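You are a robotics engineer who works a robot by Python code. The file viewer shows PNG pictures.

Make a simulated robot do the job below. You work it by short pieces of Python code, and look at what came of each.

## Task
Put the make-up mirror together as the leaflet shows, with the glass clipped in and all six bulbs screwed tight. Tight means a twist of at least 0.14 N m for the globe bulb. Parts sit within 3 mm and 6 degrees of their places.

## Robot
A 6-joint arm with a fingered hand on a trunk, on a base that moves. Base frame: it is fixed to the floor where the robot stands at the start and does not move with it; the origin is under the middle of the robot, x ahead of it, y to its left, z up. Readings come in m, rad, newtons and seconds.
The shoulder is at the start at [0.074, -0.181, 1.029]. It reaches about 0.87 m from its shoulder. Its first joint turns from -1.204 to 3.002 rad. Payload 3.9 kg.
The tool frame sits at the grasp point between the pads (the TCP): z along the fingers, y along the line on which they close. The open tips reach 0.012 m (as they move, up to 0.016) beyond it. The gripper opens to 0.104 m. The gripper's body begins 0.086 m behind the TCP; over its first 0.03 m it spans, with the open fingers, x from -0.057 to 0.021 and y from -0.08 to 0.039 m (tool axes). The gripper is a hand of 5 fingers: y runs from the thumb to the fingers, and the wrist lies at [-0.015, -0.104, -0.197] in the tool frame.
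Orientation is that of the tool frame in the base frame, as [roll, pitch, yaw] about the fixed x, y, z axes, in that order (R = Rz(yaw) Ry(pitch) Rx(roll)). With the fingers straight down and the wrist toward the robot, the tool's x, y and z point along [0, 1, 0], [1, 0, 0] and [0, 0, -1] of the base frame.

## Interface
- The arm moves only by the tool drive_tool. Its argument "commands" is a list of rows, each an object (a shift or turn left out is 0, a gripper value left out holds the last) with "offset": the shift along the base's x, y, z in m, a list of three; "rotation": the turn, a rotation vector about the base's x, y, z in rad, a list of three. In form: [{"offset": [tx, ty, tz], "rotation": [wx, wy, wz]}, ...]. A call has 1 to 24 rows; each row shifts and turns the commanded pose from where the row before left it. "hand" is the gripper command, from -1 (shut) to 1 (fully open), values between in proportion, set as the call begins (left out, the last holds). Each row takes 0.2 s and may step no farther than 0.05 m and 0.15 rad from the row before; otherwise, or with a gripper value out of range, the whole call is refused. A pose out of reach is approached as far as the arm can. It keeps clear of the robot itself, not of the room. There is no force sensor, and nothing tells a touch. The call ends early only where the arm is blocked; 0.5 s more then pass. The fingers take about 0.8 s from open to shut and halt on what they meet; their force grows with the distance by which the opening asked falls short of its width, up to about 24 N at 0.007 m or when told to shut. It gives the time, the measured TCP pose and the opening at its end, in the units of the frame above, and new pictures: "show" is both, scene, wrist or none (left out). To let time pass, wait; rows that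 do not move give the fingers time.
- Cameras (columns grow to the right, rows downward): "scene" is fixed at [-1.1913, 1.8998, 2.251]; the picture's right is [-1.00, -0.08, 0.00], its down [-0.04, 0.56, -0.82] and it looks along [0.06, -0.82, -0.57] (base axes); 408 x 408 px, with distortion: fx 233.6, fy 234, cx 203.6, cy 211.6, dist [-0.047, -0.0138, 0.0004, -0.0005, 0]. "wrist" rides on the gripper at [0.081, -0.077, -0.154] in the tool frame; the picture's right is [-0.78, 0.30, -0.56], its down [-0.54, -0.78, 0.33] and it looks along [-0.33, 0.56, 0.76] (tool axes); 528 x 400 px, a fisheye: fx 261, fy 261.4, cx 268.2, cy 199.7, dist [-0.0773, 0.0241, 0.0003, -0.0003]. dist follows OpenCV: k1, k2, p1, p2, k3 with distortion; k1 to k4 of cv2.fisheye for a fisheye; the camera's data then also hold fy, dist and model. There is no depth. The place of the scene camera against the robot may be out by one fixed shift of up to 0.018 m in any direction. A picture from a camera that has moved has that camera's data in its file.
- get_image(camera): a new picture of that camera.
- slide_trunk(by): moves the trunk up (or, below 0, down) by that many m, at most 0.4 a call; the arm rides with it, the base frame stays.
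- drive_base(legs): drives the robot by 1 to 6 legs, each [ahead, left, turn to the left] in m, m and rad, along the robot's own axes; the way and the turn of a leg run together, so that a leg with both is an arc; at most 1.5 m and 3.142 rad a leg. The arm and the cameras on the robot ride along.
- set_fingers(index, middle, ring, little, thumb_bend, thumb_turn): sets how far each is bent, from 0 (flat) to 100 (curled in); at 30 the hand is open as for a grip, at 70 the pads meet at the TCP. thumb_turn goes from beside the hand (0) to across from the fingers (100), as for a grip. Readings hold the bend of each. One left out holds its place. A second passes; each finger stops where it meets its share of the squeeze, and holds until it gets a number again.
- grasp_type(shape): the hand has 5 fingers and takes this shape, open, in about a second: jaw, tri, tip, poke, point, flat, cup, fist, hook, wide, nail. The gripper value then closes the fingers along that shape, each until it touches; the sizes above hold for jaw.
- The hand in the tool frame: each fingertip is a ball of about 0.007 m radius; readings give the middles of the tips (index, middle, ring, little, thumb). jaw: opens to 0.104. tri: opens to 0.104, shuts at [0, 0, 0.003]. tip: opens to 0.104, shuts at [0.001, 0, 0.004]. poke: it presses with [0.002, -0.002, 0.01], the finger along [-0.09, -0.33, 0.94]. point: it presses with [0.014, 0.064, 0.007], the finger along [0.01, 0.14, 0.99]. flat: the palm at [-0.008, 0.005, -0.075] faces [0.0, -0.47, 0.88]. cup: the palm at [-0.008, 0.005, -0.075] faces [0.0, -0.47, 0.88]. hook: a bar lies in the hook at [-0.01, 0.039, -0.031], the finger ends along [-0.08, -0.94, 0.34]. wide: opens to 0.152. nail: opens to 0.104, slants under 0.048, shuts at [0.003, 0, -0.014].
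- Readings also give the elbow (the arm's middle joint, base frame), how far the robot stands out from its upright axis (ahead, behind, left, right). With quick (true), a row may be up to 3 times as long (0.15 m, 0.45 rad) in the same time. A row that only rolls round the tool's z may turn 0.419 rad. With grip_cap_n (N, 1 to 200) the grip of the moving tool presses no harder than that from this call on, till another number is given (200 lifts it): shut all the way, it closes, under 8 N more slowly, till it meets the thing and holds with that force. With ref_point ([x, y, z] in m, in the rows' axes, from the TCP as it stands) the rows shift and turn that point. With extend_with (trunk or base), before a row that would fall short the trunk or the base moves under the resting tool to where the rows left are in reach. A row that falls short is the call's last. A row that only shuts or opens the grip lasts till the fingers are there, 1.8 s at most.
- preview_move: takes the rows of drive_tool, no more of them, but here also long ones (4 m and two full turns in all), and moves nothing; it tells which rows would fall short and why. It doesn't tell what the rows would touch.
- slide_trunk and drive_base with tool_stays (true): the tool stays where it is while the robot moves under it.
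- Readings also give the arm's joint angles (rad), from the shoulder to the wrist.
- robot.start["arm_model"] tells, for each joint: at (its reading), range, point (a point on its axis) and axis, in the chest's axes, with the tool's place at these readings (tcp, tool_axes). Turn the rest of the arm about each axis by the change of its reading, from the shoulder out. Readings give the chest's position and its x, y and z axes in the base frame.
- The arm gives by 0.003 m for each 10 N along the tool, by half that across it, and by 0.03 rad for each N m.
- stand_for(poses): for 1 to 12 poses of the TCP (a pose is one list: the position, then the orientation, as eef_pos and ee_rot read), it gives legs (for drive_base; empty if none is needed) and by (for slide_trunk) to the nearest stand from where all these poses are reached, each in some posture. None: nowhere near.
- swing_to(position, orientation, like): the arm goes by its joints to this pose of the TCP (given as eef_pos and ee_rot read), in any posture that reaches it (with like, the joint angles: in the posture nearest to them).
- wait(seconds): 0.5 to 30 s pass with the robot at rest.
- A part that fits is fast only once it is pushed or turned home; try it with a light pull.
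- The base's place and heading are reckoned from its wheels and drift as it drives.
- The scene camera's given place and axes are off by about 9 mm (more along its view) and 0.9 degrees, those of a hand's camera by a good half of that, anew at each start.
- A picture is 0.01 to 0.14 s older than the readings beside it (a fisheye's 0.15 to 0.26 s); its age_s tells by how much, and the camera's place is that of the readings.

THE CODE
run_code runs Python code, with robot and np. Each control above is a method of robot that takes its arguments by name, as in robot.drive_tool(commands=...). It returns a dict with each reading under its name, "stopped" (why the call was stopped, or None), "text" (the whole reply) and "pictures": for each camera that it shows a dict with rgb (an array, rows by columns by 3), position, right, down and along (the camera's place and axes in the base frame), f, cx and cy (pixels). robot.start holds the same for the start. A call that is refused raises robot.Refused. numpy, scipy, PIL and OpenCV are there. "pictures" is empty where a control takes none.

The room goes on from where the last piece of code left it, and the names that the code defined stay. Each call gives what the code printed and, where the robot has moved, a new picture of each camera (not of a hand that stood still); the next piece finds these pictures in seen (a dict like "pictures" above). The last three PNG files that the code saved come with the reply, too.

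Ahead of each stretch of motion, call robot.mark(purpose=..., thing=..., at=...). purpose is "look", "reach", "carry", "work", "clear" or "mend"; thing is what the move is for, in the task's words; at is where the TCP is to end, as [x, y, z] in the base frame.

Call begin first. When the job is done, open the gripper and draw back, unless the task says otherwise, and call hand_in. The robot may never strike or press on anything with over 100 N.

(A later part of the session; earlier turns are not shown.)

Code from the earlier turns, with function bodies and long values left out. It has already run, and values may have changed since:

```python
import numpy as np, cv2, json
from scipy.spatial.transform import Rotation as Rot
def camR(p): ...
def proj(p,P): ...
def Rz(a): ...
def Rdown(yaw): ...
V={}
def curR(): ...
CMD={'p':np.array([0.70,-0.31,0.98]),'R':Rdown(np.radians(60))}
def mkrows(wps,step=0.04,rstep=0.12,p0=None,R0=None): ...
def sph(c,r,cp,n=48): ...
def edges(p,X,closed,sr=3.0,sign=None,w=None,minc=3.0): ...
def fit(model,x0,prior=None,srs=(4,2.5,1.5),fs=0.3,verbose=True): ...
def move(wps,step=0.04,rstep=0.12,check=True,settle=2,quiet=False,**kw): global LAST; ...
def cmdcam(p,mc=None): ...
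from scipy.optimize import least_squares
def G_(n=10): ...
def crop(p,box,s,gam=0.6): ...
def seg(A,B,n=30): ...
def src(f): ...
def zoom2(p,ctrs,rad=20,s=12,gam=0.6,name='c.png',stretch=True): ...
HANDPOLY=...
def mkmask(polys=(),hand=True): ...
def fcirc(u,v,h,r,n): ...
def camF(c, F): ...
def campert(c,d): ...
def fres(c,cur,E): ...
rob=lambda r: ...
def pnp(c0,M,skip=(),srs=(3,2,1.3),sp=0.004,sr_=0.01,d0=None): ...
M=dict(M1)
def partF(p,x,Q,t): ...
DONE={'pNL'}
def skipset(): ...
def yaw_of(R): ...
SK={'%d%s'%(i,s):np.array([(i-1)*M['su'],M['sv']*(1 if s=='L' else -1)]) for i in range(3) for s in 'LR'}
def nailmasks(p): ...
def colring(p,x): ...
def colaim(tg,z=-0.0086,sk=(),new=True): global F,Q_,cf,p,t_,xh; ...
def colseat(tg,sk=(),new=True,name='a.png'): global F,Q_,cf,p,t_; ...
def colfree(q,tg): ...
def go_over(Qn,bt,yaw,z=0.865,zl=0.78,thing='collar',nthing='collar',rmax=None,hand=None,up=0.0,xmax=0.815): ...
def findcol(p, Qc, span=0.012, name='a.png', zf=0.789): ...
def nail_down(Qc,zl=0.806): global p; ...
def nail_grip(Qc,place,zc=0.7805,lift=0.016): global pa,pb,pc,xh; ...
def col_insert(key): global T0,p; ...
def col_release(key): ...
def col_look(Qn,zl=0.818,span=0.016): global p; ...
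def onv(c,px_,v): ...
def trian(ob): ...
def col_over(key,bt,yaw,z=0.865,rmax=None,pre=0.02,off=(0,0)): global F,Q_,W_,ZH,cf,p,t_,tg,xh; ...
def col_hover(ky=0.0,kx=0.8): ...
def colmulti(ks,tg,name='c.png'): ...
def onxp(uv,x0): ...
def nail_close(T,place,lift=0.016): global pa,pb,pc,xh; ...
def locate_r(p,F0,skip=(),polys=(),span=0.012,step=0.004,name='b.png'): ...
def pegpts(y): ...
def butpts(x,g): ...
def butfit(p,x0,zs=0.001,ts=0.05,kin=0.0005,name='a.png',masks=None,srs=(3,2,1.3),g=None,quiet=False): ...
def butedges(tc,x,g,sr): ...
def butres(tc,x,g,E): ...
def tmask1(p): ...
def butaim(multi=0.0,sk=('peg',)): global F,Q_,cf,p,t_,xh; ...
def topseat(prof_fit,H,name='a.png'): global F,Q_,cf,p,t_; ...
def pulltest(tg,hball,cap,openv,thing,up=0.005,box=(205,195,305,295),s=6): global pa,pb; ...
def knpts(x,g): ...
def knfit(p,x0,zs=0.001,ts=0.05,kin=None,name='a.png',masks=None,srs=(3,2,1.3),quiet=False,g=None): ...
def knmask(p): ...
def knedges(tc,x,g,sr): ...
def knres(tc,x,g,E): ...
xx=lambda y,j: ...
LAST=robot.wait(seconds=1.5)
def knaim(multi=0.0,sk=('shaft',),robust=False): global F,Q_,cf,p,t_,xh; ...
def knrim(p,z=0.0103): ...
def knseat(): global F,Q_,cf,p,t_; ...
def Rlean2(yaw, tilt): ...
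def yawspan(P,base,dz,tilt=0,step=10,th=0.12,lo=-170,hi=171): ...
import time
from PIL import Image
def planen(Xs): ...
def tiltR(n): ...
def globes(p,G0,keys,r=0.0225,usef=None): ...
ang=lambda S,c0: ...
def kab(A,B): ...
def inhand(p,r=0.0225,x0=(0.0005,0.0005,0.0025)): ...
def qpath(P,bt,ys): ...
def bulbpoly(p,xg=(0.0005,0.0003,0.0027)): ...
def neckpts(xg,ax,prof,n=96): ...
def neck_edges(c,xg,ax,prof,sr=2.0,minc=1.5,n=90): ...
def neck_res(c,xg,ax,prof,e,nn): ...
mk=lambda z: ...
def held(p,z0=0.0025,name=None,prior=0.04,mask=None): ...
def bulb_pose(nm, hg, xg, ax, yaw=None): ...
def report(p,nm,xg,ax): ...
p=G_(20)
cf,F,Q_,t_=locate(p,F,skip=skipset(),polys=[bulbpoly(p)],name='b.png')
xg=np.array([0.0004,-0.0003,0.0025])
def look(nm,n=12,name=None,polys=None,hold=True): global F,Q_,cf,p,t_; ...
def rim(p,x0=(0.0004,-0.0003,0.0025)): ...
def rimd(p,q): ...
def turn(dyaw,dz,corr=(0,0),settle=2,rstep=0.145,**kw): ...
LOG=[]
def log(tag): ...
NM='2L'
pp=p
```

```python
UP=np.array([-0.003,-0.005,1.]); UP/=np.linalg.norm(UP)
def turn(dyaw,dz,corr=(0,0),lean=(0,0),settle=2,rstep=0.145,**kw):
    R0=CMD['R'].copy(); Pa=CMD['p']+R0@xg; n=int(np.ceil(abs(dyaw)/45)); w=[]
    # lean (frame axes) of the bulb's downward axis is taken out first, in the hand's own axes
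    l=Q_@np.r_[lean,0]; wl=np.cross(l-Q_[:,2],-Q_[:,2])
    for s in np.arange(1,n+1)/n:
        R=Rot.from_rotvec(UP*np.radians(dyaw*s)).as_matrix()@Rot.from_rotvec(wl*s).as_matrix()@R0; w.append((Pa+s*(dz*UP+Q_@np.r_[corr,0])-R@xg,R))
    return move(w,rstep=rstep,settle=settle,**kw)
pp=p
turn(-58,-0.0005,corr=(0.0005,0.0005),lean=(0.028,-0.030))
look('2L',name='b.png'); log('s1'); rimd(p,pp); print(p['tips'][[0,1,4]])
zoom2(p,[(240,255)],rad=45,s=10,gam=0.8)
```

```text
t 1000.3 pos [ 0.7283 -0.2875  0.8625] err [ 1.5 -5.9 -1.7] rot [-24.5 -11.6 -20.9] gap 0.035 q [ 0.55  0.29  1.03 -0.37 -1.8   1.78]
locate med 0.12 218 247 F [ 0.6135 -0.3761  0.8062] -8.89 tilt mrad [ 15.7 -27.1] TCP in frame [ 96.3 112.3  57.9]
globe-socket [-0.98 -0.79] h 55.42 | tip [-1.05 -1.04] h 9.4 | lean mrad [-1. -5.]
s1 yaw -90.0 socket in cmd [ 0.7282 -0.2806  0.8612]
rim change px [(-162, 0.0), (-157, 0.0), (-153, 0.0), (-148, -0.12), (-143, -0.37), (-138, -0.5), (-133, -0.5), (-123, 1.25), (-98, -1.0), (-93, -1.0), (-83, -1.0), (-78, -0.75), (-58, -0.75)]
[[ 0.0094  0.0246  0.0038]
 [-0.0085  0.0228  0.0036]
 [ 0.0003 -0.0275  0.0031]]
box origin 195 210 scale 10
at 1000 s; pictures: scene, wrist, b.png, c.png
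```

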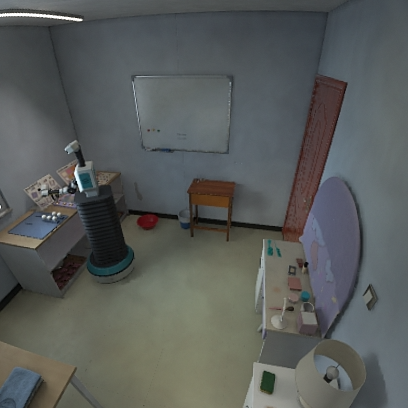

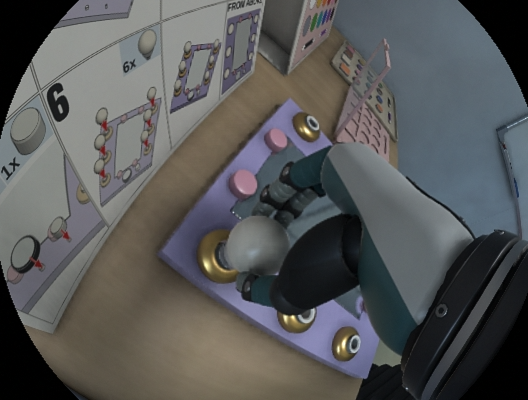

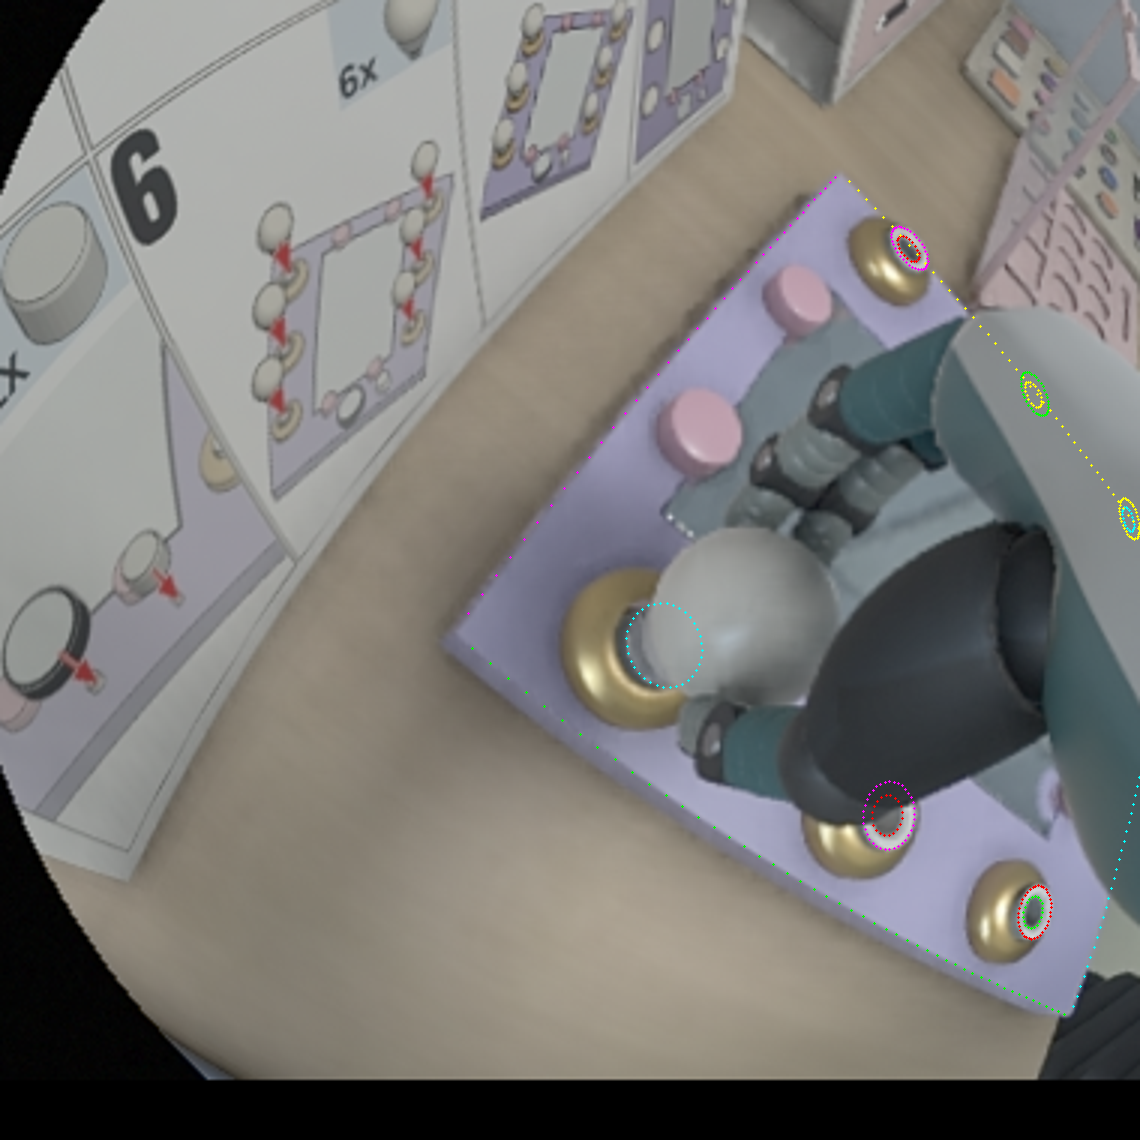

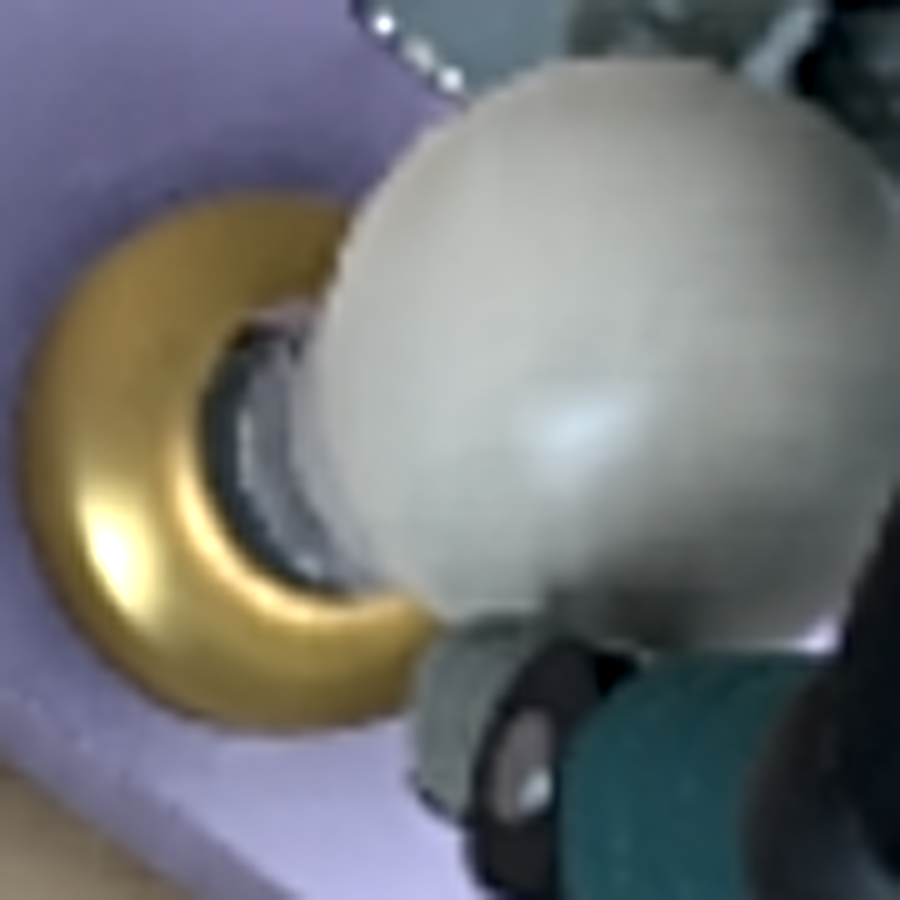

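```python
def gheight(p,nm,h0=0.055,name=None):
    # globe's centre from its rim, in frame axes (free in u,v,h and held to the socket's axis)
    c=dict(cf); c['mask']=mkmask([thumbmask2(p)],hand=False)
    def use(S,c0):
        a=ang(S,c0); return ((a>-165)&(a<-8))|((a>55)&(a<130))
    def model(x):
        X=np.r_[SK[nm]+x[:2],x[2]]; S=sph(X,0.0225,c['position'],96); return [(c,S,True,{'use':use(proj(c,S),proj(c,X[None])[0]),'minc':4})]
    x=fit(model,[0,0,h0],srs=(4,2,1.2),verbose=False); X=np.r_[SK[nm]+x[:2],x[2]]; d=X-c['position']
    s=((SK[nm]-c['position'][:2])@d[:2])/(d[:2]@d[:2]); Xa=c['position']+s*d
    print('globe free',np.round(x*1000,2),'on axis h',round(Xa[2]*1000,2),'side',round(float(np.linalg.norm(Xa[:2]-SK[nm]))*1000,2),'med',round(float(np.median(np.abs(fit.s.fun)))*0.3,2),len(fit.s.fun))
    return Xa[2]
def thumbmask2(p): return np.array([[0,0],[1,0],[1,1]])
def openpoly():
    return [bulbpoly(p),np.array([[226,278],[262,278],[262,318],[226,318]])]
move([],check=False,settle=3,hand=0.1,grip_cap_n=200,quiet=True)
look('2L',polys=openpoly()); log('open'); h=gheight(p,'2L'); p_o1=p
zoom2(p,[(240,255)],rad=45,s=10,gam=0.8)
```

```text
locate med 0.15 151 195 F [ 0.6131 -0.3785  0.8059] -8.8 tilt mrad [ 1.4 -9.3] TCP in frame [ 97.4 113.7  58.2]
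globe-socket [0.11 0.59] h 55.7 | tip [-0.73  1.05] h 9.7 | lean mrad [-18.  10.]
open yaw -90.0 socket in cmd [ 0.7269 -0.2818  0.8609]
globe free [-0.01 -0.91 57.28] on axis h 58.25 side 0.57 med 0.13 52
box origin 195 210 scale 10
at 1002 s; pictures: scene, wrist, c.png
```

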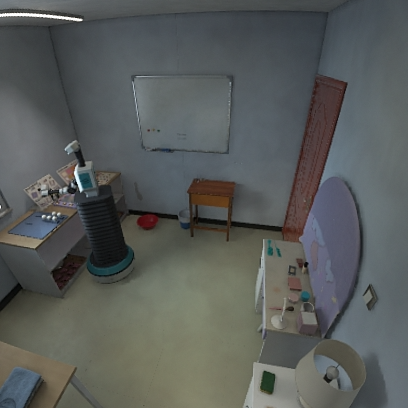

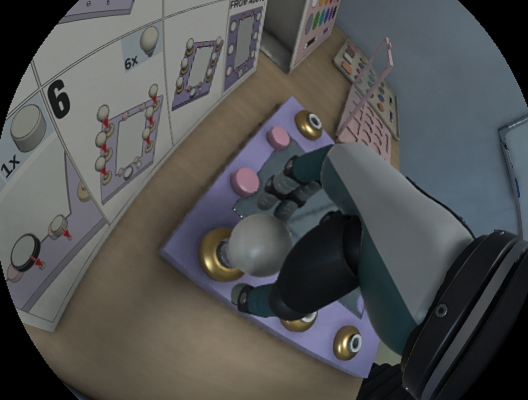

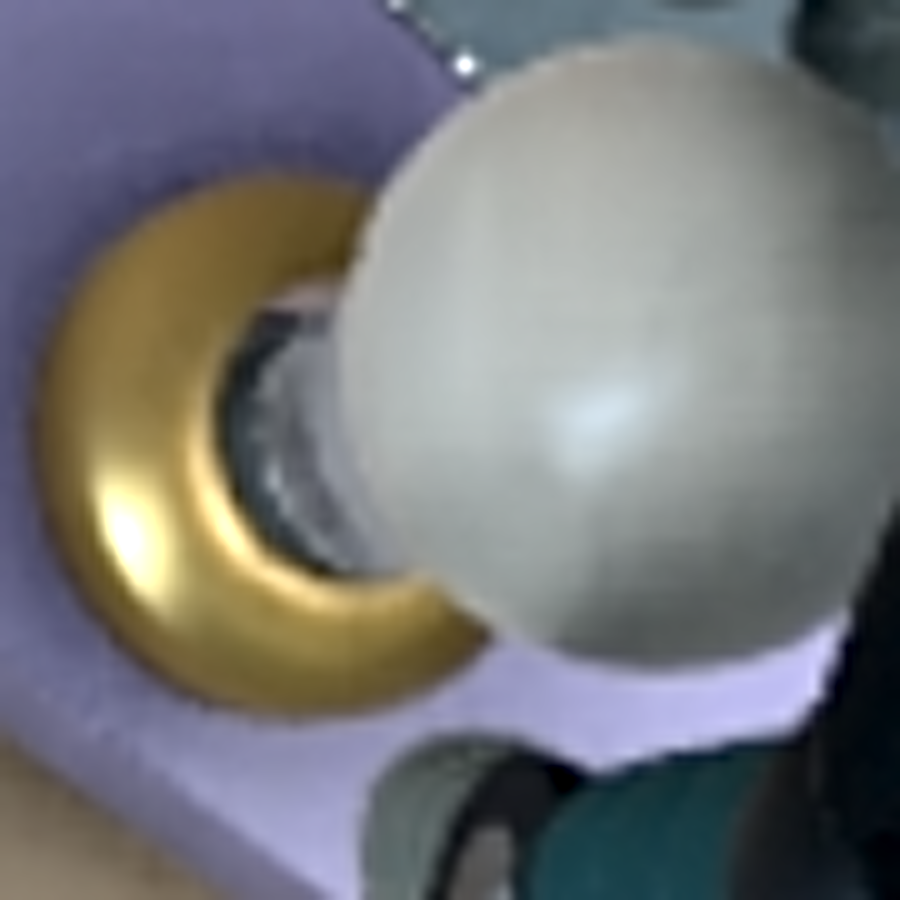

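```python
def wind(yaw,P,settle=2,rs=0.30,**kw):
    # open hand: back to this yaw, upright, quick rows
    y0=yaw_of(CMD['R']); n=int(np.ceil(abs(yaw-y0)/45)); P0=CMD['p'].copy()
    w=[(P0+(np.array(P)-P0)*s,Rdown(np.radians(y0+(yaw-y0)*s))) for s in np.arange(1,n+1)/n]
    rows,pp_,RR=mkrows(w,0.04,rs); t=robot.preview_move(commands=rows)['text']; assert 'every row is in reach' in t,t
    return move(w,rstep=rs,settle=settle,check=False,quick=True,**kw)
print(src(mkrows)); print(CMD['p'])
wind(90,[0.7268,-0.2818,0.867],settle=3)
look('2L',polys=openpoly(),name='b.png'); log('back'); h=gheight(p,'2L'); p_b1=p
zoom2(p,[(240,255)],rad=45,s=10,gam=0.8)
```

```text
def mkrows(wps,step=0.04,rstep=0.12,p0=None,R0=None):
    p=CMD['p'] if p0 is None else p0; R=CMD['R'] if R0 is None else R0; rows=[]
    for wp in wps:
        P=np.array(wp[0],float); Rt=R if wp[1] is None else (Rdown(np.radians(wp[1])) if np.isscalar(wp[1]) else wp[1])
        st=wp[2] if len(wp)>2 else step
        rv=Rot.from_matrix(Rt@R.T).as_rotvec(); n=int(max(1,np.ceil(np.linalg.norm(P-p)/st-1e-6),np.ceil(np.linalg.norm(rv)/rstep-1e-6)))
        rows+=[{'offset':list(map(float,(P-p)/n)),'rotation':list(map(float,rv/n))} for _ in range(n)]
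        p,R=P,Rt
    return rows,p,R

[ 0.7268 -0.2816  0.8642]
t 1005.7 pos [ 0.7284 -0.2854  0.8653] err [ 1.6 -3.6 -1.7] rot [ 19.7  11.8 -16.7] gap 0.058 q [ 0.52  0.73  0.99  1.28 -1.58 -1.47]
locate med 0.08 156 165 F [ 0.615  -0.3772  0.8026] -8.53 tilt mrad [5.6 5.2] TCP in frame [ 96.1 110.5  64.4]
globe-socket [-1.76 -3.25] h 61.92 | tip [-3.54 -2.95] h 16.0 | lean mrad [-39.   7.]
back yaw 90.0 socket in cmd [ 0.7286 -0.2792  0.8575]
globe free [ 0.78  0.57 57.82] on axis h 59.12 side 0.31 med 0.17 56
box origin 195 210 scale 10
at 1006 s; pictures: scene, wrist, b.png, c.png
```

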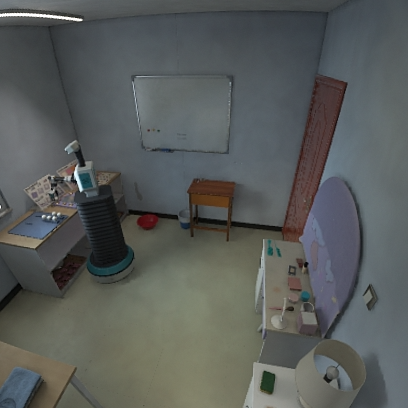

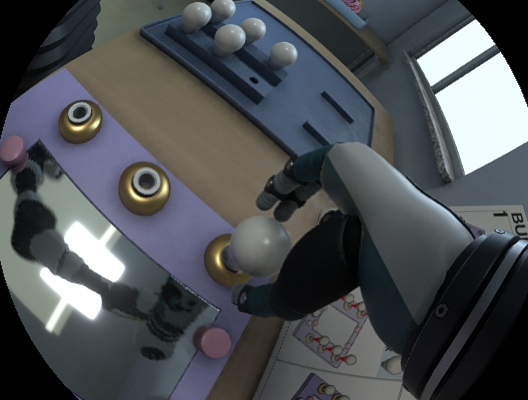

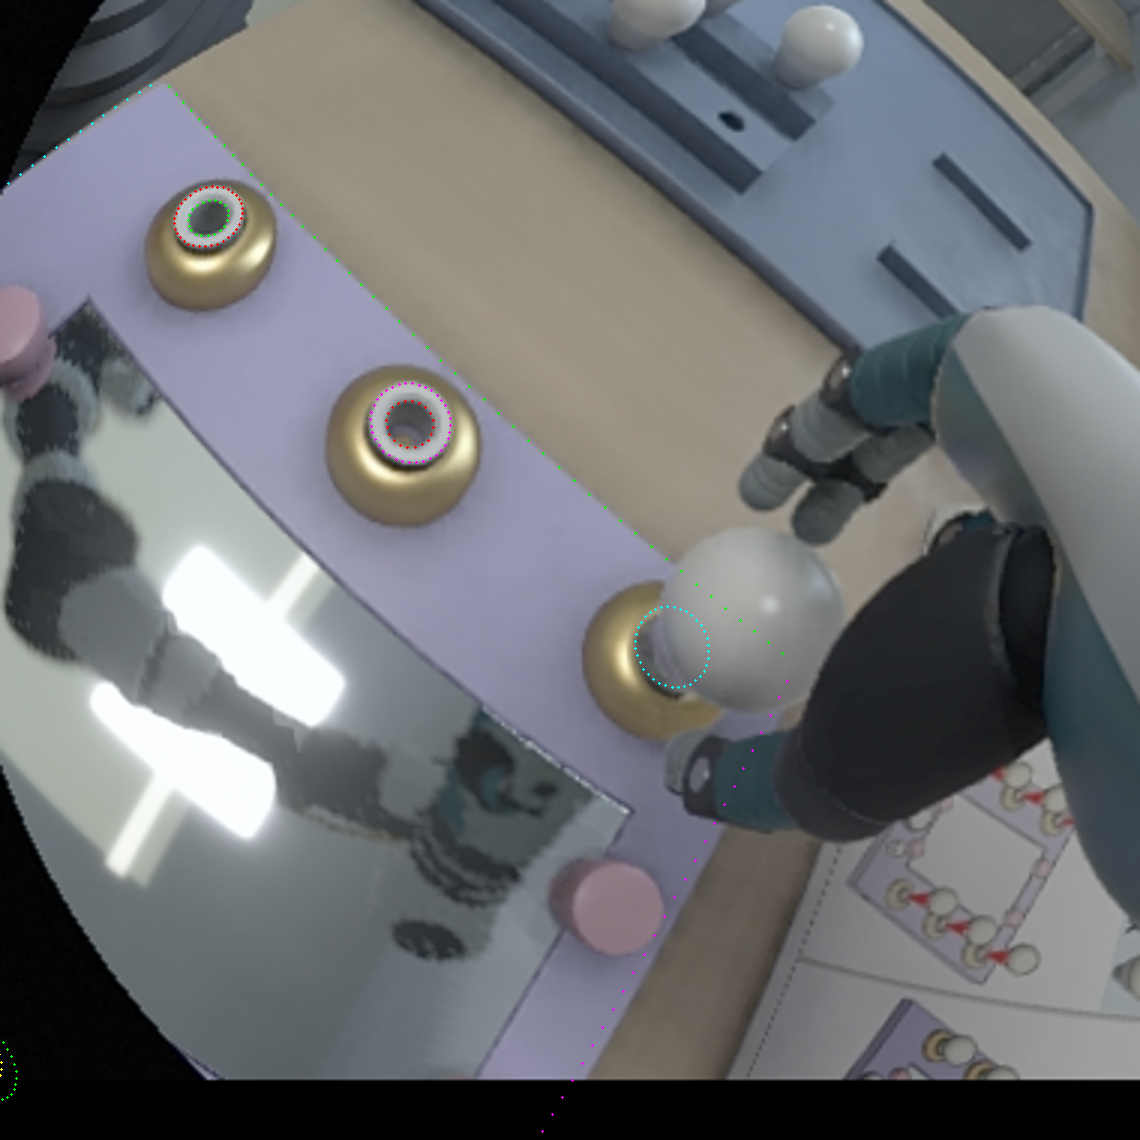

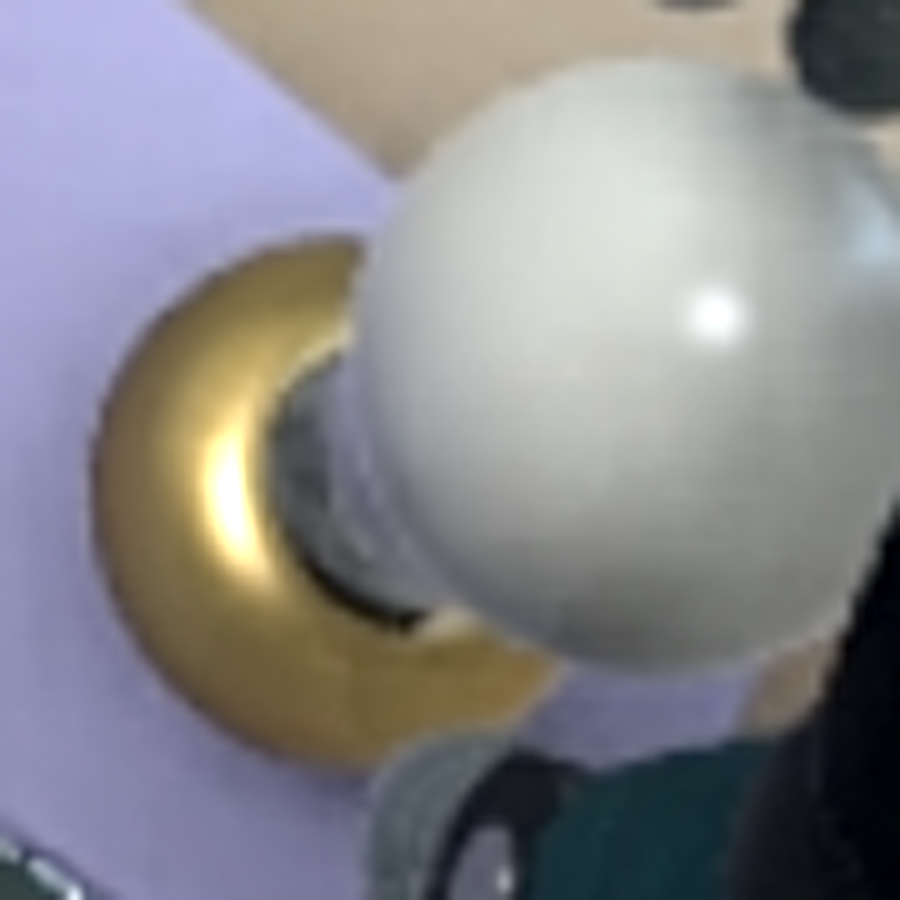

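```python
BT=Rot.from_rotvec([-0.020,0.014,0.015]).as_matrix()
for k in range(416,max(V.keys())+1): V[k]['cR']=V[k]['cR']@BT
CMD['R']=CMD['R']@BT
print('cmd-reading',np.round(1000*Rot.from_matrix(curR()@CMD['R'].T).as_rotvec(),1))
print([ (k,round(yaw_of(V[k]['cR'])),round(V[k]['cp'][2],4)) for k in range(421,max(V.keys())+1)])
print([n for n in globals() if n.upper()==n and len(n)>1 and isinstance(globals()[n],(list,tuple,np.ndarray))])
for n in ('COL','COLP','CLIP','KNOB','PROF','CP'): 
    if n in globals(): print(n,globals()[n])
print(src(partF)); print(HANDPOLY)
```

```text
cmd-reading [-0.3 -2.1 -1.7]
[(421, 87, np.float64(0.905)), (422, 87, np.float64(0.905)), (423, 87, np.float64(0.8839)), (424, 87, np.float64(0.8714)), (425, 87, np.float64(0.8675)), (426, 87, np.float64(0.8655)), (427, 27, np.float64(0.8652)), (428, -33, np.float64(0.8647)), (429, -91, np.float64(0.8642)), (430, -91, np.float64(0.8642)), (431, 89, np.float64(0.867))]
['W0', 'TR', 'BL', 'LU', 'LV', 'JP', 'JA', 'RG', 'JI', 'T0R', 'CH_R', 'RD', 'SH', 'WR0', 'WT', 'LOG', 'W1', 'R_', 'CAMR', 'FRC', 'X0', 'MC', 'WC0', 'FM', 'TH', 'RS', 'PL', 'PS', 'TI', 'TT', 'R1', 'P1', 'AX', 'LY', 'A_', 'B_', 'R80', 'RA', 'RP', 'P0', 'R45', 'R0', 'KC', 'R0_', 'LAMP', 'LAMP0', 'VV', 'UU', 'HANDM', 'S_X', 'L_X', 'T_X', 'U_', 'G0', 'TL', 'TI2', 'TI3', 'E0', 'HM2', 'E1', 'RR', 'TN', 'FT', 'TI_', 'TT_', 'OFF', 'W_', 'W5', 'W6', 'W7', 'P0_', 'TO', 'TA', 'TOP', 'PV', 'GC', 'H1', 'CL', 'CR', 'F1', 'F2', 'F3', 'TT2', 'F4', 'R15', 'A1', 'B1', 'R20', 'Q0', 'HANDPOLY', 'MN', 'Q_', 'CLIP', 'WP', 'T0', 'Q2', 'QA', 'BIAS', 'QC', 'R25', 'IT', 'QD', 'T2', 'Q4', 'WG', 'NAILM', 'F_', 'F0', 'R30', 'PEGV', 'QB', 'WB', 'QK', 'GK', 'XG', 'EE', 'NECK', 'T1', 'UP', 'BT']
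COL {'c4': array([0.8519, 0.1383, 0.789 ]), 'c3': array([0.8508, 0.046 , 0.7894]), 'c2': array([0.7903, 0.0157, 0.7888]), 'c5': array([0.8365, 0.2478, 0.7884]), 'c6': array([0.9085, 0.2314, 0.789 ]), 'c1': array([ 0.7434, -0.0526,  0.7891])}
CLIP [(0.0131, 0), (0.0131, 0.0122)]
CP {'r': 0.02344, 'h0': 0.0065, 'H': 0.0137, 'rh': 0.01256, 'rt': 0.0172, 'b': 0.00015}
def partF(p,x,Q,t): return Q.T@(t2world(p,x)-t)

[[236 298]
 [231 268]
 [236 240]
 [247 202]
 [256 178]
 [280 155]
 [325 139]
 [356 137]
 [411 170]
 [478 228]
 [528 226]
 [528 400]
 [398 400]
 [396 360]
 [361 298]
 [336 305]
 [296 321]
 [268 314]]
at 1006 s; pictures: none, as the robot has not moved
```

```python
MM=dict(gu0=-0.1135,gu1=0.1135,gv0=-0.069,gv1=0.069,gh=0.0,cr=0.0127,ch=0.0122,T=0.022,hg=0.052,kr=0.0235,br=0.012)
HG={}   # measured globe heights
def occl(MM,tgt):
    o=[]
    for nm,uv in SK.items():
        o+=[('s'+nm,np.r_[uv,0.001],0.0235),('s'+nm,np.r_[uv,0.011],0.0145)]
        if 'b'+nm in DONE: h=HG.get(nm,MM['hg']); o+=[('g'+nm,np.r_[uv,h],0.0245),('g'+nm,np.r_[uv,h-0.023],0.017)]
    for su in(-1,1):
        for sv_ in(-1,1): o+=[('k%d%d'%(su,sv_),np.array([su*0.1223,sv_*0.042,0.006]),0.016)]
    o+=[('knob',np.array([-0.1575,0,0.006]),0.027),('btn',np.array([-0.1604,-0.0619,0.009]),0.016)]
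    return o
def curves2(c,MM,tgt=None):
    o=[]; cp=c['position']
    S=lambda a,b,n,h=0.: seg(np.array([*a,h]),np.array([*b,h]),n+2)[1:-1]
    for nm,uv in SK.items():
        if 'b'+nm in DONE and nm!=tgt:
            X=np.r_[uv,HG.get(nm,MM['hg'])]; G=sph(X,0.0225,cp,48); o.append(('g'+nm,G,True,G[:,2]>X[2]-0.0135))
        if 'b'+nm in DONE: continue
        o.append(('s'+nm,fcirc(uv[0],uv[1],M['hs'],M['ro'],36),True,None))
        if nm!=tgt: o.append(('s'+nm,fcirc(uv[0],uv[1],M['hs']-0.001,M['ri'],20),True,None))
    un,uf,vh=M['un'],M['uf'],M['vh']
    for nm,a,b,out in [('eL',(un,vh),(uf,vh),cp[1]-vh),('eR',(un,-vh),(uf,-vh),-vh-cp[1]),('eN',(un,vh),(un,-vh),un-cp[0]),('eF',(uf,vh),(uf,-vh),cp[0]-uf)]:
        o.append((nm,S(a,b,50),False,np.full(50,out<-0.003 or out>0.045)))
        o.append((nm+'b',S(a,b,30,-MM['T']),False,np.full(30,out>0.045)))
    g=MM
    for nm,a,b,n in [('gL',(g['gu0'],g['gv1']),(g['gu1'],g['gv1']),36),('gR',(g['gu0'],g['gv0']),(g['gu1'],g['gv0']),36),('gN',(g['gu0'],g['gv0']),(g['gu0'],g['gv1']),24),('gF',(g['gu1'],g['gv0']),(g['gu1'],g['gv1']),24)]:
        o.append((nm,S(a,b,n,g['gh']),False,None))
    for su in(-1,1):
        for sv_ in(-1,1): o.append(('k%d%d'%(su,sv_),fcirc(su*0.1223,sv_*0.042,MM['ch'],MM['cr'],28),True,None))
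    return o
def edges2(c,MM,tgt,sr):
    cur=curves2(c,MM,tgt); O=occl(MM,tgt); E=[]; cp=c['position']
    for nm,X,cl,use in cur:
        i,e,n,st=edges(c,X,cl,sr,minc=2.5); ok=np.ones(len(X),bool) if use is None else use.copy()
        d=X-cp; L=np.linalg.norm(d,axis=1); d=d/L[:,None]; ok&=(d@c['along'])>0.45
        for on,oc,orad in O:
            if on==nm: continue
            s=d@(oc-cp); ok&=~((np.linalg.norm(cp+s[:,None]*d-oc,axis=1)<orad)&(s<L+orad*0.5))
        m=ok[i]; E.append((i[m],e[m],n[m]))
    return E
def res2(c,MM,tgt,E,cur=None): return fres(c,curves2(c,MM,tgt) if cur is None else cur,E)
def pnp2(c0,MM,tgt,srs=(4,2.5,1.5),sp=0.004,sr_=0.006,d0=None):
    d=np.zeros(6) if d0 is None else d0.copy()
    for sr in srs:
        c1=campert(c0,d); E=edges2(c1,MM,tgt,sr); cur=curves2(c1,MM,tgt)
        s=least_squares(lambda d: np.r_[rob(fres(campert(c0,d),cur,E)/0.25),d[:3]/sp,d[3:]/sr_],d,x_scale=0.001,max_nfev=25); d=s.x
    r=fres(campert(c0,d),cur,E); pnp2.E=E; pnp2.cur=cur
    return d,float(np.median(np.abs(r))),int(np.sum(np.abs(r)<0.4)),len(r)
def draw2(c,name,tgt,E=None,s=2):
    im=np.array(crop(c,(0,0,528,400),s,0.6)); cur=curves2(c,MM,tgt); E=edges2(c,MM,tgt,1.5) if E is None else E
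    for (nm,X,cl,use),(i,e,n) in zip(cur,E):
        uv=proj(c,X)
        for j,q in enumerate(uv):
            if 0<q[0]<528 and 0<q[1]<400 and j in i: cv2.circle(im,(int((q[0]+0.5)*s),int((q[1]+0.5)*s)),1,(255,0,0),-1)
    if name: Image.fromarray(im).save(name)
    return im
F1_=np.array([0.6134,-0.3785,0.808,np.radians(-10.1)])
cams={}
for k in range(422,432):
    q=V[k]; c0=camF(cmdcam(q),F1_); c0['mask']=mkmask([bulbpoly(q)]+([np.array([[218,278],[262,278],[262,318],[218,318]])] if k>=430 else []))
    d,med,ni,n=pnp2(c0,MM,'2L'); cams[k]=campert(c0,d); print(k,np.round(d*1000,1),round(med,2),ni,n)
Image.fromarray(np.vstack([np.hstack([draw2(cams[k],None,'2L') for k in ks_]) for ks_ in [(431,427),(428,430)]])).save('b.png')
```

```text
422 [ 3.1 -2.1 -0.8 -2.2  3.9 -0.5] 0.13 261 320
423 [ 4.2 -1.8  1.  -3.3  7.9 -1.1] 0.14 235 286
424 [ 3.4 -2.   0.1 -3.4  3.6 -1. ] 0.14 203 269
425 [ 3.5 -1.4  1.  -2.9  3.4 -1.2] 0.14 204 258
426 [ 4.  -1.4  2.1 -2.   3.7 -0.7] 0.14 203 259
427 [ 5.8 -1.4  4.1 -9.2 16.5  7.1] 0.21 137 185
428 [ -2.    7.    2.3 -13.2  -5.2  20.5] 0.27 113 178
429 [ 1.1 -2.5  3.  -4.3 -7.3 -6.4] 0.17 240 286
430 [ 1.7 -2.9  1.4  4.2 -3.4 -6.2] 0.17 223 269
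431 [ 1.7 -2.   0.9 -4.1  0.4 -2.4] 0.17 195 259
at 1006 s; pictures: none, as the robot has not moved
```

```python
def bundle(cams,keys,tgt,srs=(2.5,1.5)):
    global MM
    ks=list(cams)
    for sr in srs:
        Es={k:edges2(cams[k],MM,tgt,sr) for k in ks}
        x0=np.r_[[MM[a] for a in keys],np.zeros(6*len(ks))]
        def f(x):
            m=dict(MM); m.update(zip(keys,x[:len(keys)])); r=[]
            for j,k in enumerate(ks):
                d=x[len(keys)+6*j:len(keys)+6*j+6]; r+=[rob(fres(campert(cams[k],d),curves2(cams[k],m,tgt),Es[k])/0.25),d[:3]/0.01,d[3:]/0.02]
            return np.concatenate(r+[(x[:len(keys)]-x0[:len(keys)])/0.002])
        s=least_squares(f,x0,x_scale=0.001,max_nfev=12); MM.update(zip(keys,s.x[:len(keys)]))
        for j,k in enumerate(ks): cams[k]=campert(cams[k],s.x[len(keys)+6*j:len(keys)+6*j+6])
        print({a:round(MM[a]*1000,2) for a in keys})
    for k in ks:
        cur=curves2(cams[k],MM,tgt); o=[]
        for cu,E in zip(cur,Es[k]):
            if len(E[0])>3: r=fres(cams[k],[cu],[E]); o.append('%s %.2f/%.2f'%(cu[0],np.median(r),np.median(np.abs(r))))
        print(k,', '.join(o))
q=V[415]; c0=camF(cmdcam(q),np.array([0.6121,-0.3674,0.807,np.radians(-8.83)])); c0['mask']=mkmask([]); d,med,ni,n=pnp(c0,M,skipset()); cams[415]=campert(c0,d)
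cs={k:cams[k] for k in (415,422,424,427,428,429,430,431)}
t0=time.time(); bundle(cs,['gu0','gu1','gv0','gv1','cr','ch','T'],'2L'); print(time.time()-t0)
Image.fromarray(np.vstack([np.hstack([draw2(cs[k],None,'2L') for k in ks_]) for ks_ in [(431,427),(428,430)]])).save('b.png')
```

```text
{'gu0': np.float64(-114.16), 'gu1': np.float64(114.93), 'gv0': np.float64(-68.77), 'gv1': np.float64(69.84), 'cr': np.float64(12.98), 'ch': np.float64(11.24), 'T': np.float64(21.19)}
{'gu0': np.float64(-114.22), 'gu1': np.float64(114.82), 'gv0': np.float64(-69.08), 'gv1': np.float64(69.84), 'cr': np.float64(13.0), 'ch': np.float64(11.18), 'T': np.float64(21.14)}
415 s0L 0.00/0.11, s0L -0.01/0.12, s1L -0.01/0.12, s1L 0.12/0.12, s2L 0.01/0.24, s2R -0.15/0.23, s2R 0.27/0.31, eL -0.02/0.03, eR 0.07/0.18, eN -0.13/0.13, eNb 0.14/0.14, eF -0.10/0.14, gL -1.13/1.13, gR 0.85/0.85, gF 0.06/0.25, k-11 -0.09/0.14, k1-1 0.07/0.13, k11 -0.11/0.19
422 s0L -0.12/0.13, s0L -0.07/0.19, s1L -0.02/0.13, s1L -0.21/0.21, s2L 0.00/0.27, eL 0.02/0.02, eN -0.12/0.12, eF 0.04/0.09, gL 0.14/0.14, gN 0.66/0.78, gF -0.17/0.36, k-11 -0.00/0.19, k11 0.01/0.10
424 s0L -0.11/0.14, s0L -0.08/0.22, s1L -0.00/0.13, s1L -0.19/0.19, s2L -0.19/0.31, eL -0.01/0.01, eF 0.02/0.10, gL 0.01/0.13, gF -0.14/0.14, k-11 0.20/0.21, k11 0.01/0.12
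427 s1L -0.02/0.15, s1L -0.18/0.30, s2L -0.04/0.21, eL -0.00/0.14, eF 0.10/0.10, gL -0.17/0.18, gF 1.10/1.10, k1-1 -0.02/0.10, k11 -0.13/0.13
428 s0R 0.05/0.33, s0R 0.17/0.25, s1L 0.03/0.48, s1L 0.11/0.50, s1R 0.14/0.35, s1R 0.22/0.29, eL 0.15/0.27, eLb 0.29/0.42, eR 0.20/0.20, eF -0.01/0.14, gR -0.08/0.10
429 s0L -0.10/0.10, s0L 0.12/0.13, s1L -0.10/0.18, s2L -0.13/0.18, s2R -0.18/0.19, s2R 0.30/0.32, eL -0.11/0.11, eLb 0.06/0.12, eR 0.07/0.07, eN -0.04/0.10, gL -1.07/1.07, gF 1.07/1.07, k1-1 0.13/0.18, k11 0.10/0.18
430 s0L -0.11/0.14, s0L 0.02/0.13, s1L 0.01/0.12, s2R -0.19/0.19, s2R 0.19/0.19, eL 0.00/0.12, eLb -0.00/0.03, eR 0.06/0.06, eN -0.02/0.15, gL -1.01/1.01, gF 1.11/1.11, k1-1 0.02/0.19, k11 0.16/0.16
431 s0L -0.10/0.11, s0L 0.01/0.15, s1L -0.11/0.13, s1L -0.14/0.14, eL -0.00/0.01, eN 0.83/0.83, eF 0.00/0.10, gL 0.01/0.12, gF -0.02/0.02, k-11 0.02/0.13, k11 -0.10/0.11
24.816290140151978
at 1006 s; pictures: none, as the robot has not moved
```

```python
def wts(cur,E): return np.concatenate([np.full(len(e[0]),0.25 if cu[0] in('gL','gR','gN','gF') else 1.0) for cu,e in zip(cur,E) if len(e[0])])
def pnp2(c0,MM,tgt,srs=(4,2.5,1.5),sp=0.004,sr_=0.004,d0=None):
    d=np.zeros(6) if d0 is None else d0.copy()
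    for sr in srs:
        c1=campert(c0,d); E=edges2(c1,MM,tgt,sr); cur=curves2(c1,MM,tgt); w=wts(cur,E)
        s=least_squares(lambda d: np.r_[rob(w*fres(campert(c0,d),cur,E)/0.25),d[:3]/sp,d[3:]/sr_],d,x_scale=0.001,max_nfev=25); d=s.x
    r=fres(campert(c0,d),cur,E)[w==1]; pnp2.E=E; pnp2.cur=cur
    return d,float(np.median(np.abs(r))),int(np.sum(np.abs(r)<0.4)),len(r)
THO=np.array([[218,276],[262,276],[262,320],[218,320]])
def locate2(p,F0,tgt,opened=False,span=0.0,name=None,verbose=True,polys=None):
    cc=cmdcam(p); best_=None; mask=mkmask([bulbpoly(p)]+([THO] if opened else []) if polys is None else polys)
    g=np.arange(-span,span+1e-6,0.004) if span else [0]
    for a in g:
        for b in g:
            c0=camF(cc,F0+[a,b,0,0]); c0['mask']=mask
            try: d,med,ni,n=pnp2(c0,MM,tgt,srs=(4,2) if span else (4,2.5,1.5),sr_=0.008)
            except Exception as e: continue
            if best_ is None or ni>best_[0]: best_=(ni,c0,d)
    ni,c0,d=best_
    c0=dict(c0); c0['position']=c0['position']+d[:3]; d=np.r_[0,0,0,d[3:]]
    d,med,ni,n=pnp2(c0,MM,tgt,srs=(2,1.3),d0=d); cf=campert(c0,d)
    Q=camR(cc)@camR(cf).T; t=cc['position']-Q@cf['position']
    Xt=Q.T@(p['cp']-t); yaw=np.arctan2(Q[1,0],Q[0,0]); Xa=np.r_[Xt[:2],0]; Fo=np.r_[(Q@Xa+t)-Rz(yaw)@Xa,yaw]
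    if verbose: print('loc med',round(med,2),ni,n,'F',np.round(Fo[:3],4),round(np.degrees(yaw),2),'tilt',np.round(Q[:2,2]*1000,1),'TCP-socket',np.round((Xt-np.r_[SK[tgt],0])*1000,2))
    if name: draw2(cf,name,tgt)
    return cf,Fo,Q,t
F1_=np.array([0.6115,-0.377,0.807,np.radians(-10.1)])
for k in range(422,432):
    print(k,round(yaw_of(V[k]['cR'])),round(V[k]['cp'][2],4),end=' '); cf,F,Q_,t_=locate2(V[k],F1_,'2L',opened=k>=430)
    if k>=424: gheight(V[k],'2L')
```

```text
422 87 0.905 loc med 0.08 253 275 F [ 0.6118 -0.3757  0.8094] -10.09 tilt [-3.8 -0.3] TCP-socket [-3.28 10.42 95.55]
423 87 0.8839 loc med 0.08 239 245 F [ 0.6114 -0.3758  0.8081] -10.06 tilt [-7.9 -0.8] TCP-socket [ 1.35 -0.01 75.81]
424 87 0.8714 loc med 0.09 210 224 F [ 0.6112 -0.3756  0.8086] -10.07 tilt [-3.6 -2.4] TCP-socket [ 0.29  0.06 62.83]
globe free [ 1.28  2.72 55.68] on axis h 59.74 side 0.74 med 0.2 48
425 87 0.8675 loc med 0.09 208 219 F [ 0.611  -0.3763  0.8076] -10.03 tilt [-2.6 -1.4] TCP-socket [ 0.4   0.8  59.82]
globe free [ 1.79  3.73 52.62] on axis h 58.17 side 0.99 med 0.23 51
426 87 0.8655 loc med 0.08 206 216 F [ 0.6106 -0.3763  0.8065] -10.07 tilt [-3.3 -1.3] TCP-socket [ 0.88  0.94 58.97]
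globe free [ 1.88  3.57 53.1 ] on axis h 58.55 side 0.81 med 0.19 52
427 27 0.8652 loc med 0.08 137 154 F [ 0.6102 -0.3747  0.8058] -10.52 tilt [-2.1 -1.8] TCP-socket [ 0.31 -0.54 59.36]
globe free [ 1.96  0.01 55.75] on axis h 58.28 side 0.3 med 0.11 45
428 -33 0.8647 loc med 0.17 182 215 F [ 0.6108 -0.3743  0.806 ] -10.63 tilt [ 0.2 -2.7] TCP-socket [-0.76 -1.13 58.66]
globe free [ 0.6  -1.79 55.05] on axis h 57.44 side 0.14 med 0.17 49
429 -91 0.8642 loc med 0.09 249 281 F [ 0.6126 -0.3758  0.8058] -9.75 tilt [ 3.  -7.3] TCP-socket [-1.15 -0.9  58.32]
globe free [-2.73 -4.87 49.6 ] on axis h 57.24 side 0.76 med 0.23 49
430 -91 0.8642 loc med 0.12 238 257 F [ 0.6125 -0.3771  0.8081] -9.74 tilt [-1.2  0.7] TCP-socket [-0.9   0.02 56.05]
globe free [-0.79 -1.08 55.25] on axis h 57.06 side 0.05 med 0.11 53
431 89 0.867 loc med 0.08 209 223 F [ 0.6123 -0.3758  0.8076] -9.97 tilt [ 1.2 -2.1] TCP-socket [-1.09 -0.97 59.43]
globe free [ 0.93  2.62 52.82] on axis h 56.71 side 0.65 med 0.14 55
at 1006 s; pictures: none, as the robot has not moved
```

```python
UP=np.array([0,0,1.]); xg=np.array([0.0004,-0.0003,0.0025]); ax=np.array([0,0,1.])
def look2(nm,opened,n=12,name=None,span=0.0,tag=None):
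    global p,cf,F,Q_,t_
    p=G_(n); cf,F,Q_,t_=locate2(p,F,nm,opened,span=span,name=name); h=gheight(p,nm,h0=look2.h); look2.h=h
    LOG.append(dict(nm=nm,tag=tag,k=p['k'],yaw=yaw_of(CMD['R']),Q=Q_.copy(),t=t_.copy(),cp=CMD['p'].copy(),cR=CMD['R'].copy(),F=F.copy(),h=h)); return h
look2.h=0.0568; LOG=[]
def stroke(P0,y0,P1,y1,cap=12,rs=0.2,settle=2):
    # close at (P0,y0), then turn to (P1,y1)
    move([(np.array(P0),Rdown(np.radians(y0)))],settle=2,check=False,hand=-1,grip_cap_n=cap,quiet=True)
    g0=LAST['finger_gap']; assert 0.03<g0<0.043,g0
    wind(y1,P1,settle=settle,rs=rs)
PA=CMD['p']+Q_@np.array([0.0014,0.0013,-0.0002]); PB=np.array([0.7268,-0.2816,0.8642])+Q_@np.array([0.0005,-0.0004,0.0]); PB[2]=0.8642+(0.0553+0.0025-0.0562)
print(PA,PB)
stroke(PA,90,PB,-90,rs=0.2)
look2('2L',False,tag='end2'); p_e2=p
zoom2(p,[(250,245)],rad=60,s=8,gam=0.8)
```

```text
[ 0.7284 -0.2808  0.8668] [ 0.7272 -0.2821  0.8658]
t 1010.8 pos [ 0.7292 -0.2865  0.8631] err [ 2.  -4.4 -2.7] rot [4.6 3.  2. ] gap 0.035 q [ 0.5   0.29  1.1  -0.37 -1.78  1.79]
loc med 0.09 254 275 F [ 0.6128 -0.3758  0.8084] -9.98 tilt [-0.  3.] TCP-socket [-1.05 -1.46 57.37]
globe free [-0.9  -1.72 52.84] on axis h 55.71 side 0.22 med 0.17 50
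box origin 190 185 scale 8
at 1011 s; pictures: scene, wrist, c.png
```

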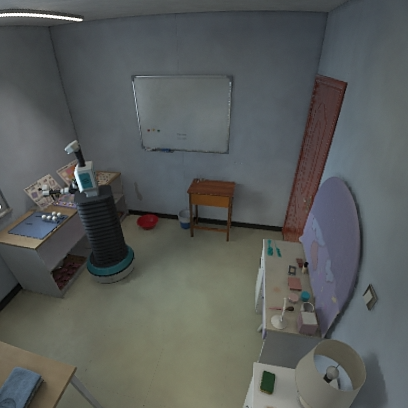

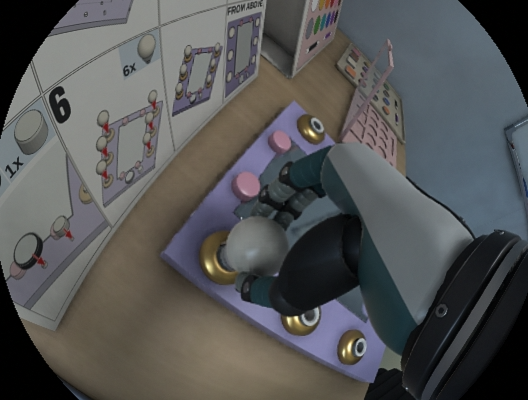

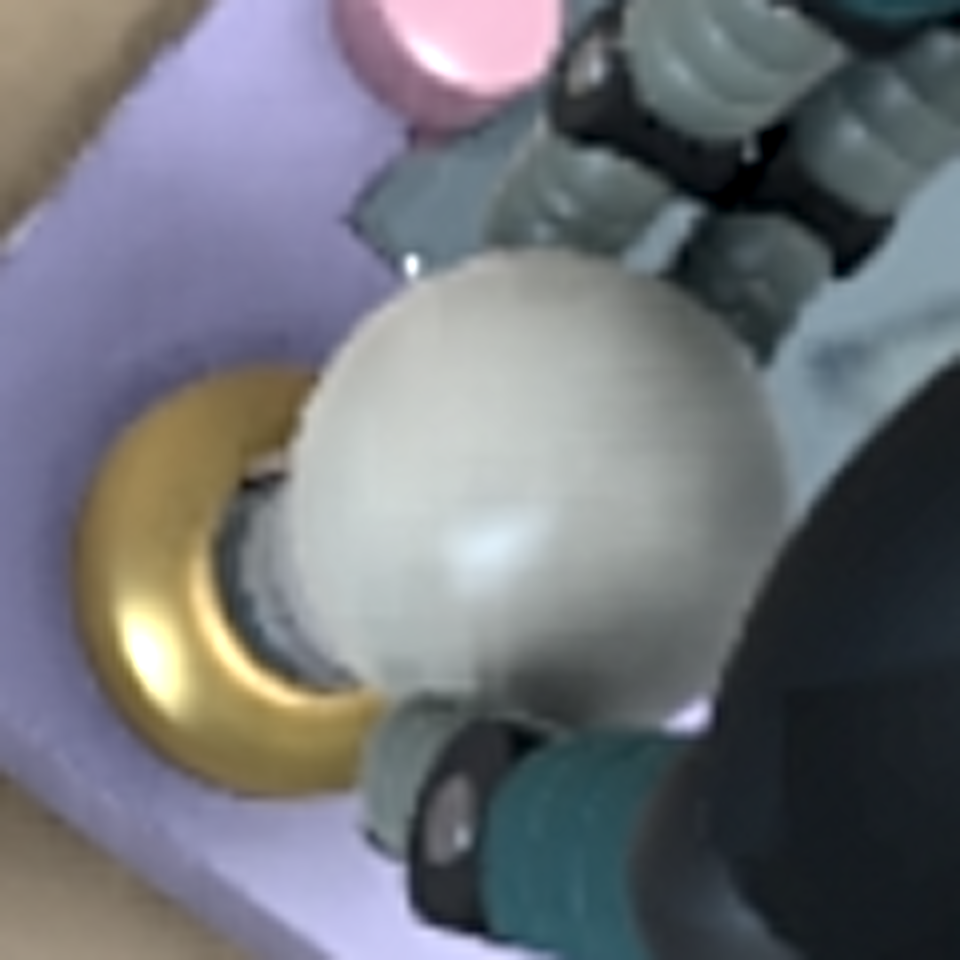

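```python
def rows_to(yaw,P,rs):
    y0=yaw_of(CMD['R']); n=int(np.ceil(abs(np.radians(yaw-y0))/rs-1e-6)); P0=CMD['p'].copy()
    w=[(P0+(np.array(P)-P0)*s,Rdown(np.radians(y0+(yaw-y0)*s))) for s in np.arange(1,n+1)/n]
    return w
def rewind(yaw,P,rs=0.32,settle=2,openv=0.1):
    w=rows_to(yaw,P,rs); rows,_,_=mkrows(w,0.04,0.44); t=robot.preview_move(commands=rows)['text']; assert 'every row is in reach' in t,t
    h=[(CMD['p'].copy(),CMD['R'].copy())]*2
    return move(h+w,rstep=0.44,settle=settle,check=False,quick=True,hand=openv,grip_cap_n=200,quiet=True)
def stroke(P0,y0,P1,y1,cap=12,rs=0.2,settle=2):
    move([(np.array(P0),Rdown(np.radians(y0)))],settle=2,check=False,hand=-1,grip_cap_n=cap,quiet=True)
    g0=LAST['finger_gap']; assert 0.028<g0<0.043,g0
    w=rows_to(y1,P1,rs); rows,_,_=mkrows(w,0.04,0.44); t=robot.preview_move(commands=rows)['text']; assert 'every row is in reach' in t,t
    return move(w,rstep=0.44,settle=settle,check=False,quick=True)
PA=PA-[0,0,0.0014]; PB=PB+Q_@np.array([0.0003,0.0006,0])-[0,0,0.0012]
rewind(90,PA); look2('2L',True,tag='open3'); p_b3=p
stroke(PA,90,PB,-90); look2('2L',False,tag='end3'); p_e3=p
zoom2(p,[(250,245)],rad=60,s=8,gam=0.8)
```

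```text
loc med 0.07 209 222 F [ 0.6113 -0.3761  0.808 ] -9.96 tilt [ 0.4 -2.4] TCP-socket [ 1.35  0.8  57.44]
globe free [ 1.03  2.88 50.71] on axis h 55.15 side 0.73 med 0.12 50
t 1020.1 pos [ 0.7298 -0.2869  0.8615] err [ 2.2 -5.4 -3.1] rot [-6.6 -5.  -3. ] gap 0.0356 q [ 0.51  0.28  1.08 -0.39 -1.78  1.8 ]
loc med 0.1 253 275 F [ 0.6108 -0.3733  0.8088] -11.12 tilt [ 0.7 -4.5] TCP-socket [-0.65 -0.68 55.76]
globe free [-1.74 -4.63 47.07] on axis h 54.16 side 0.98 med 0.19 49
box origin 190 185 scale 8
at 1020 s; pictures: scene, wrist, c.png
```

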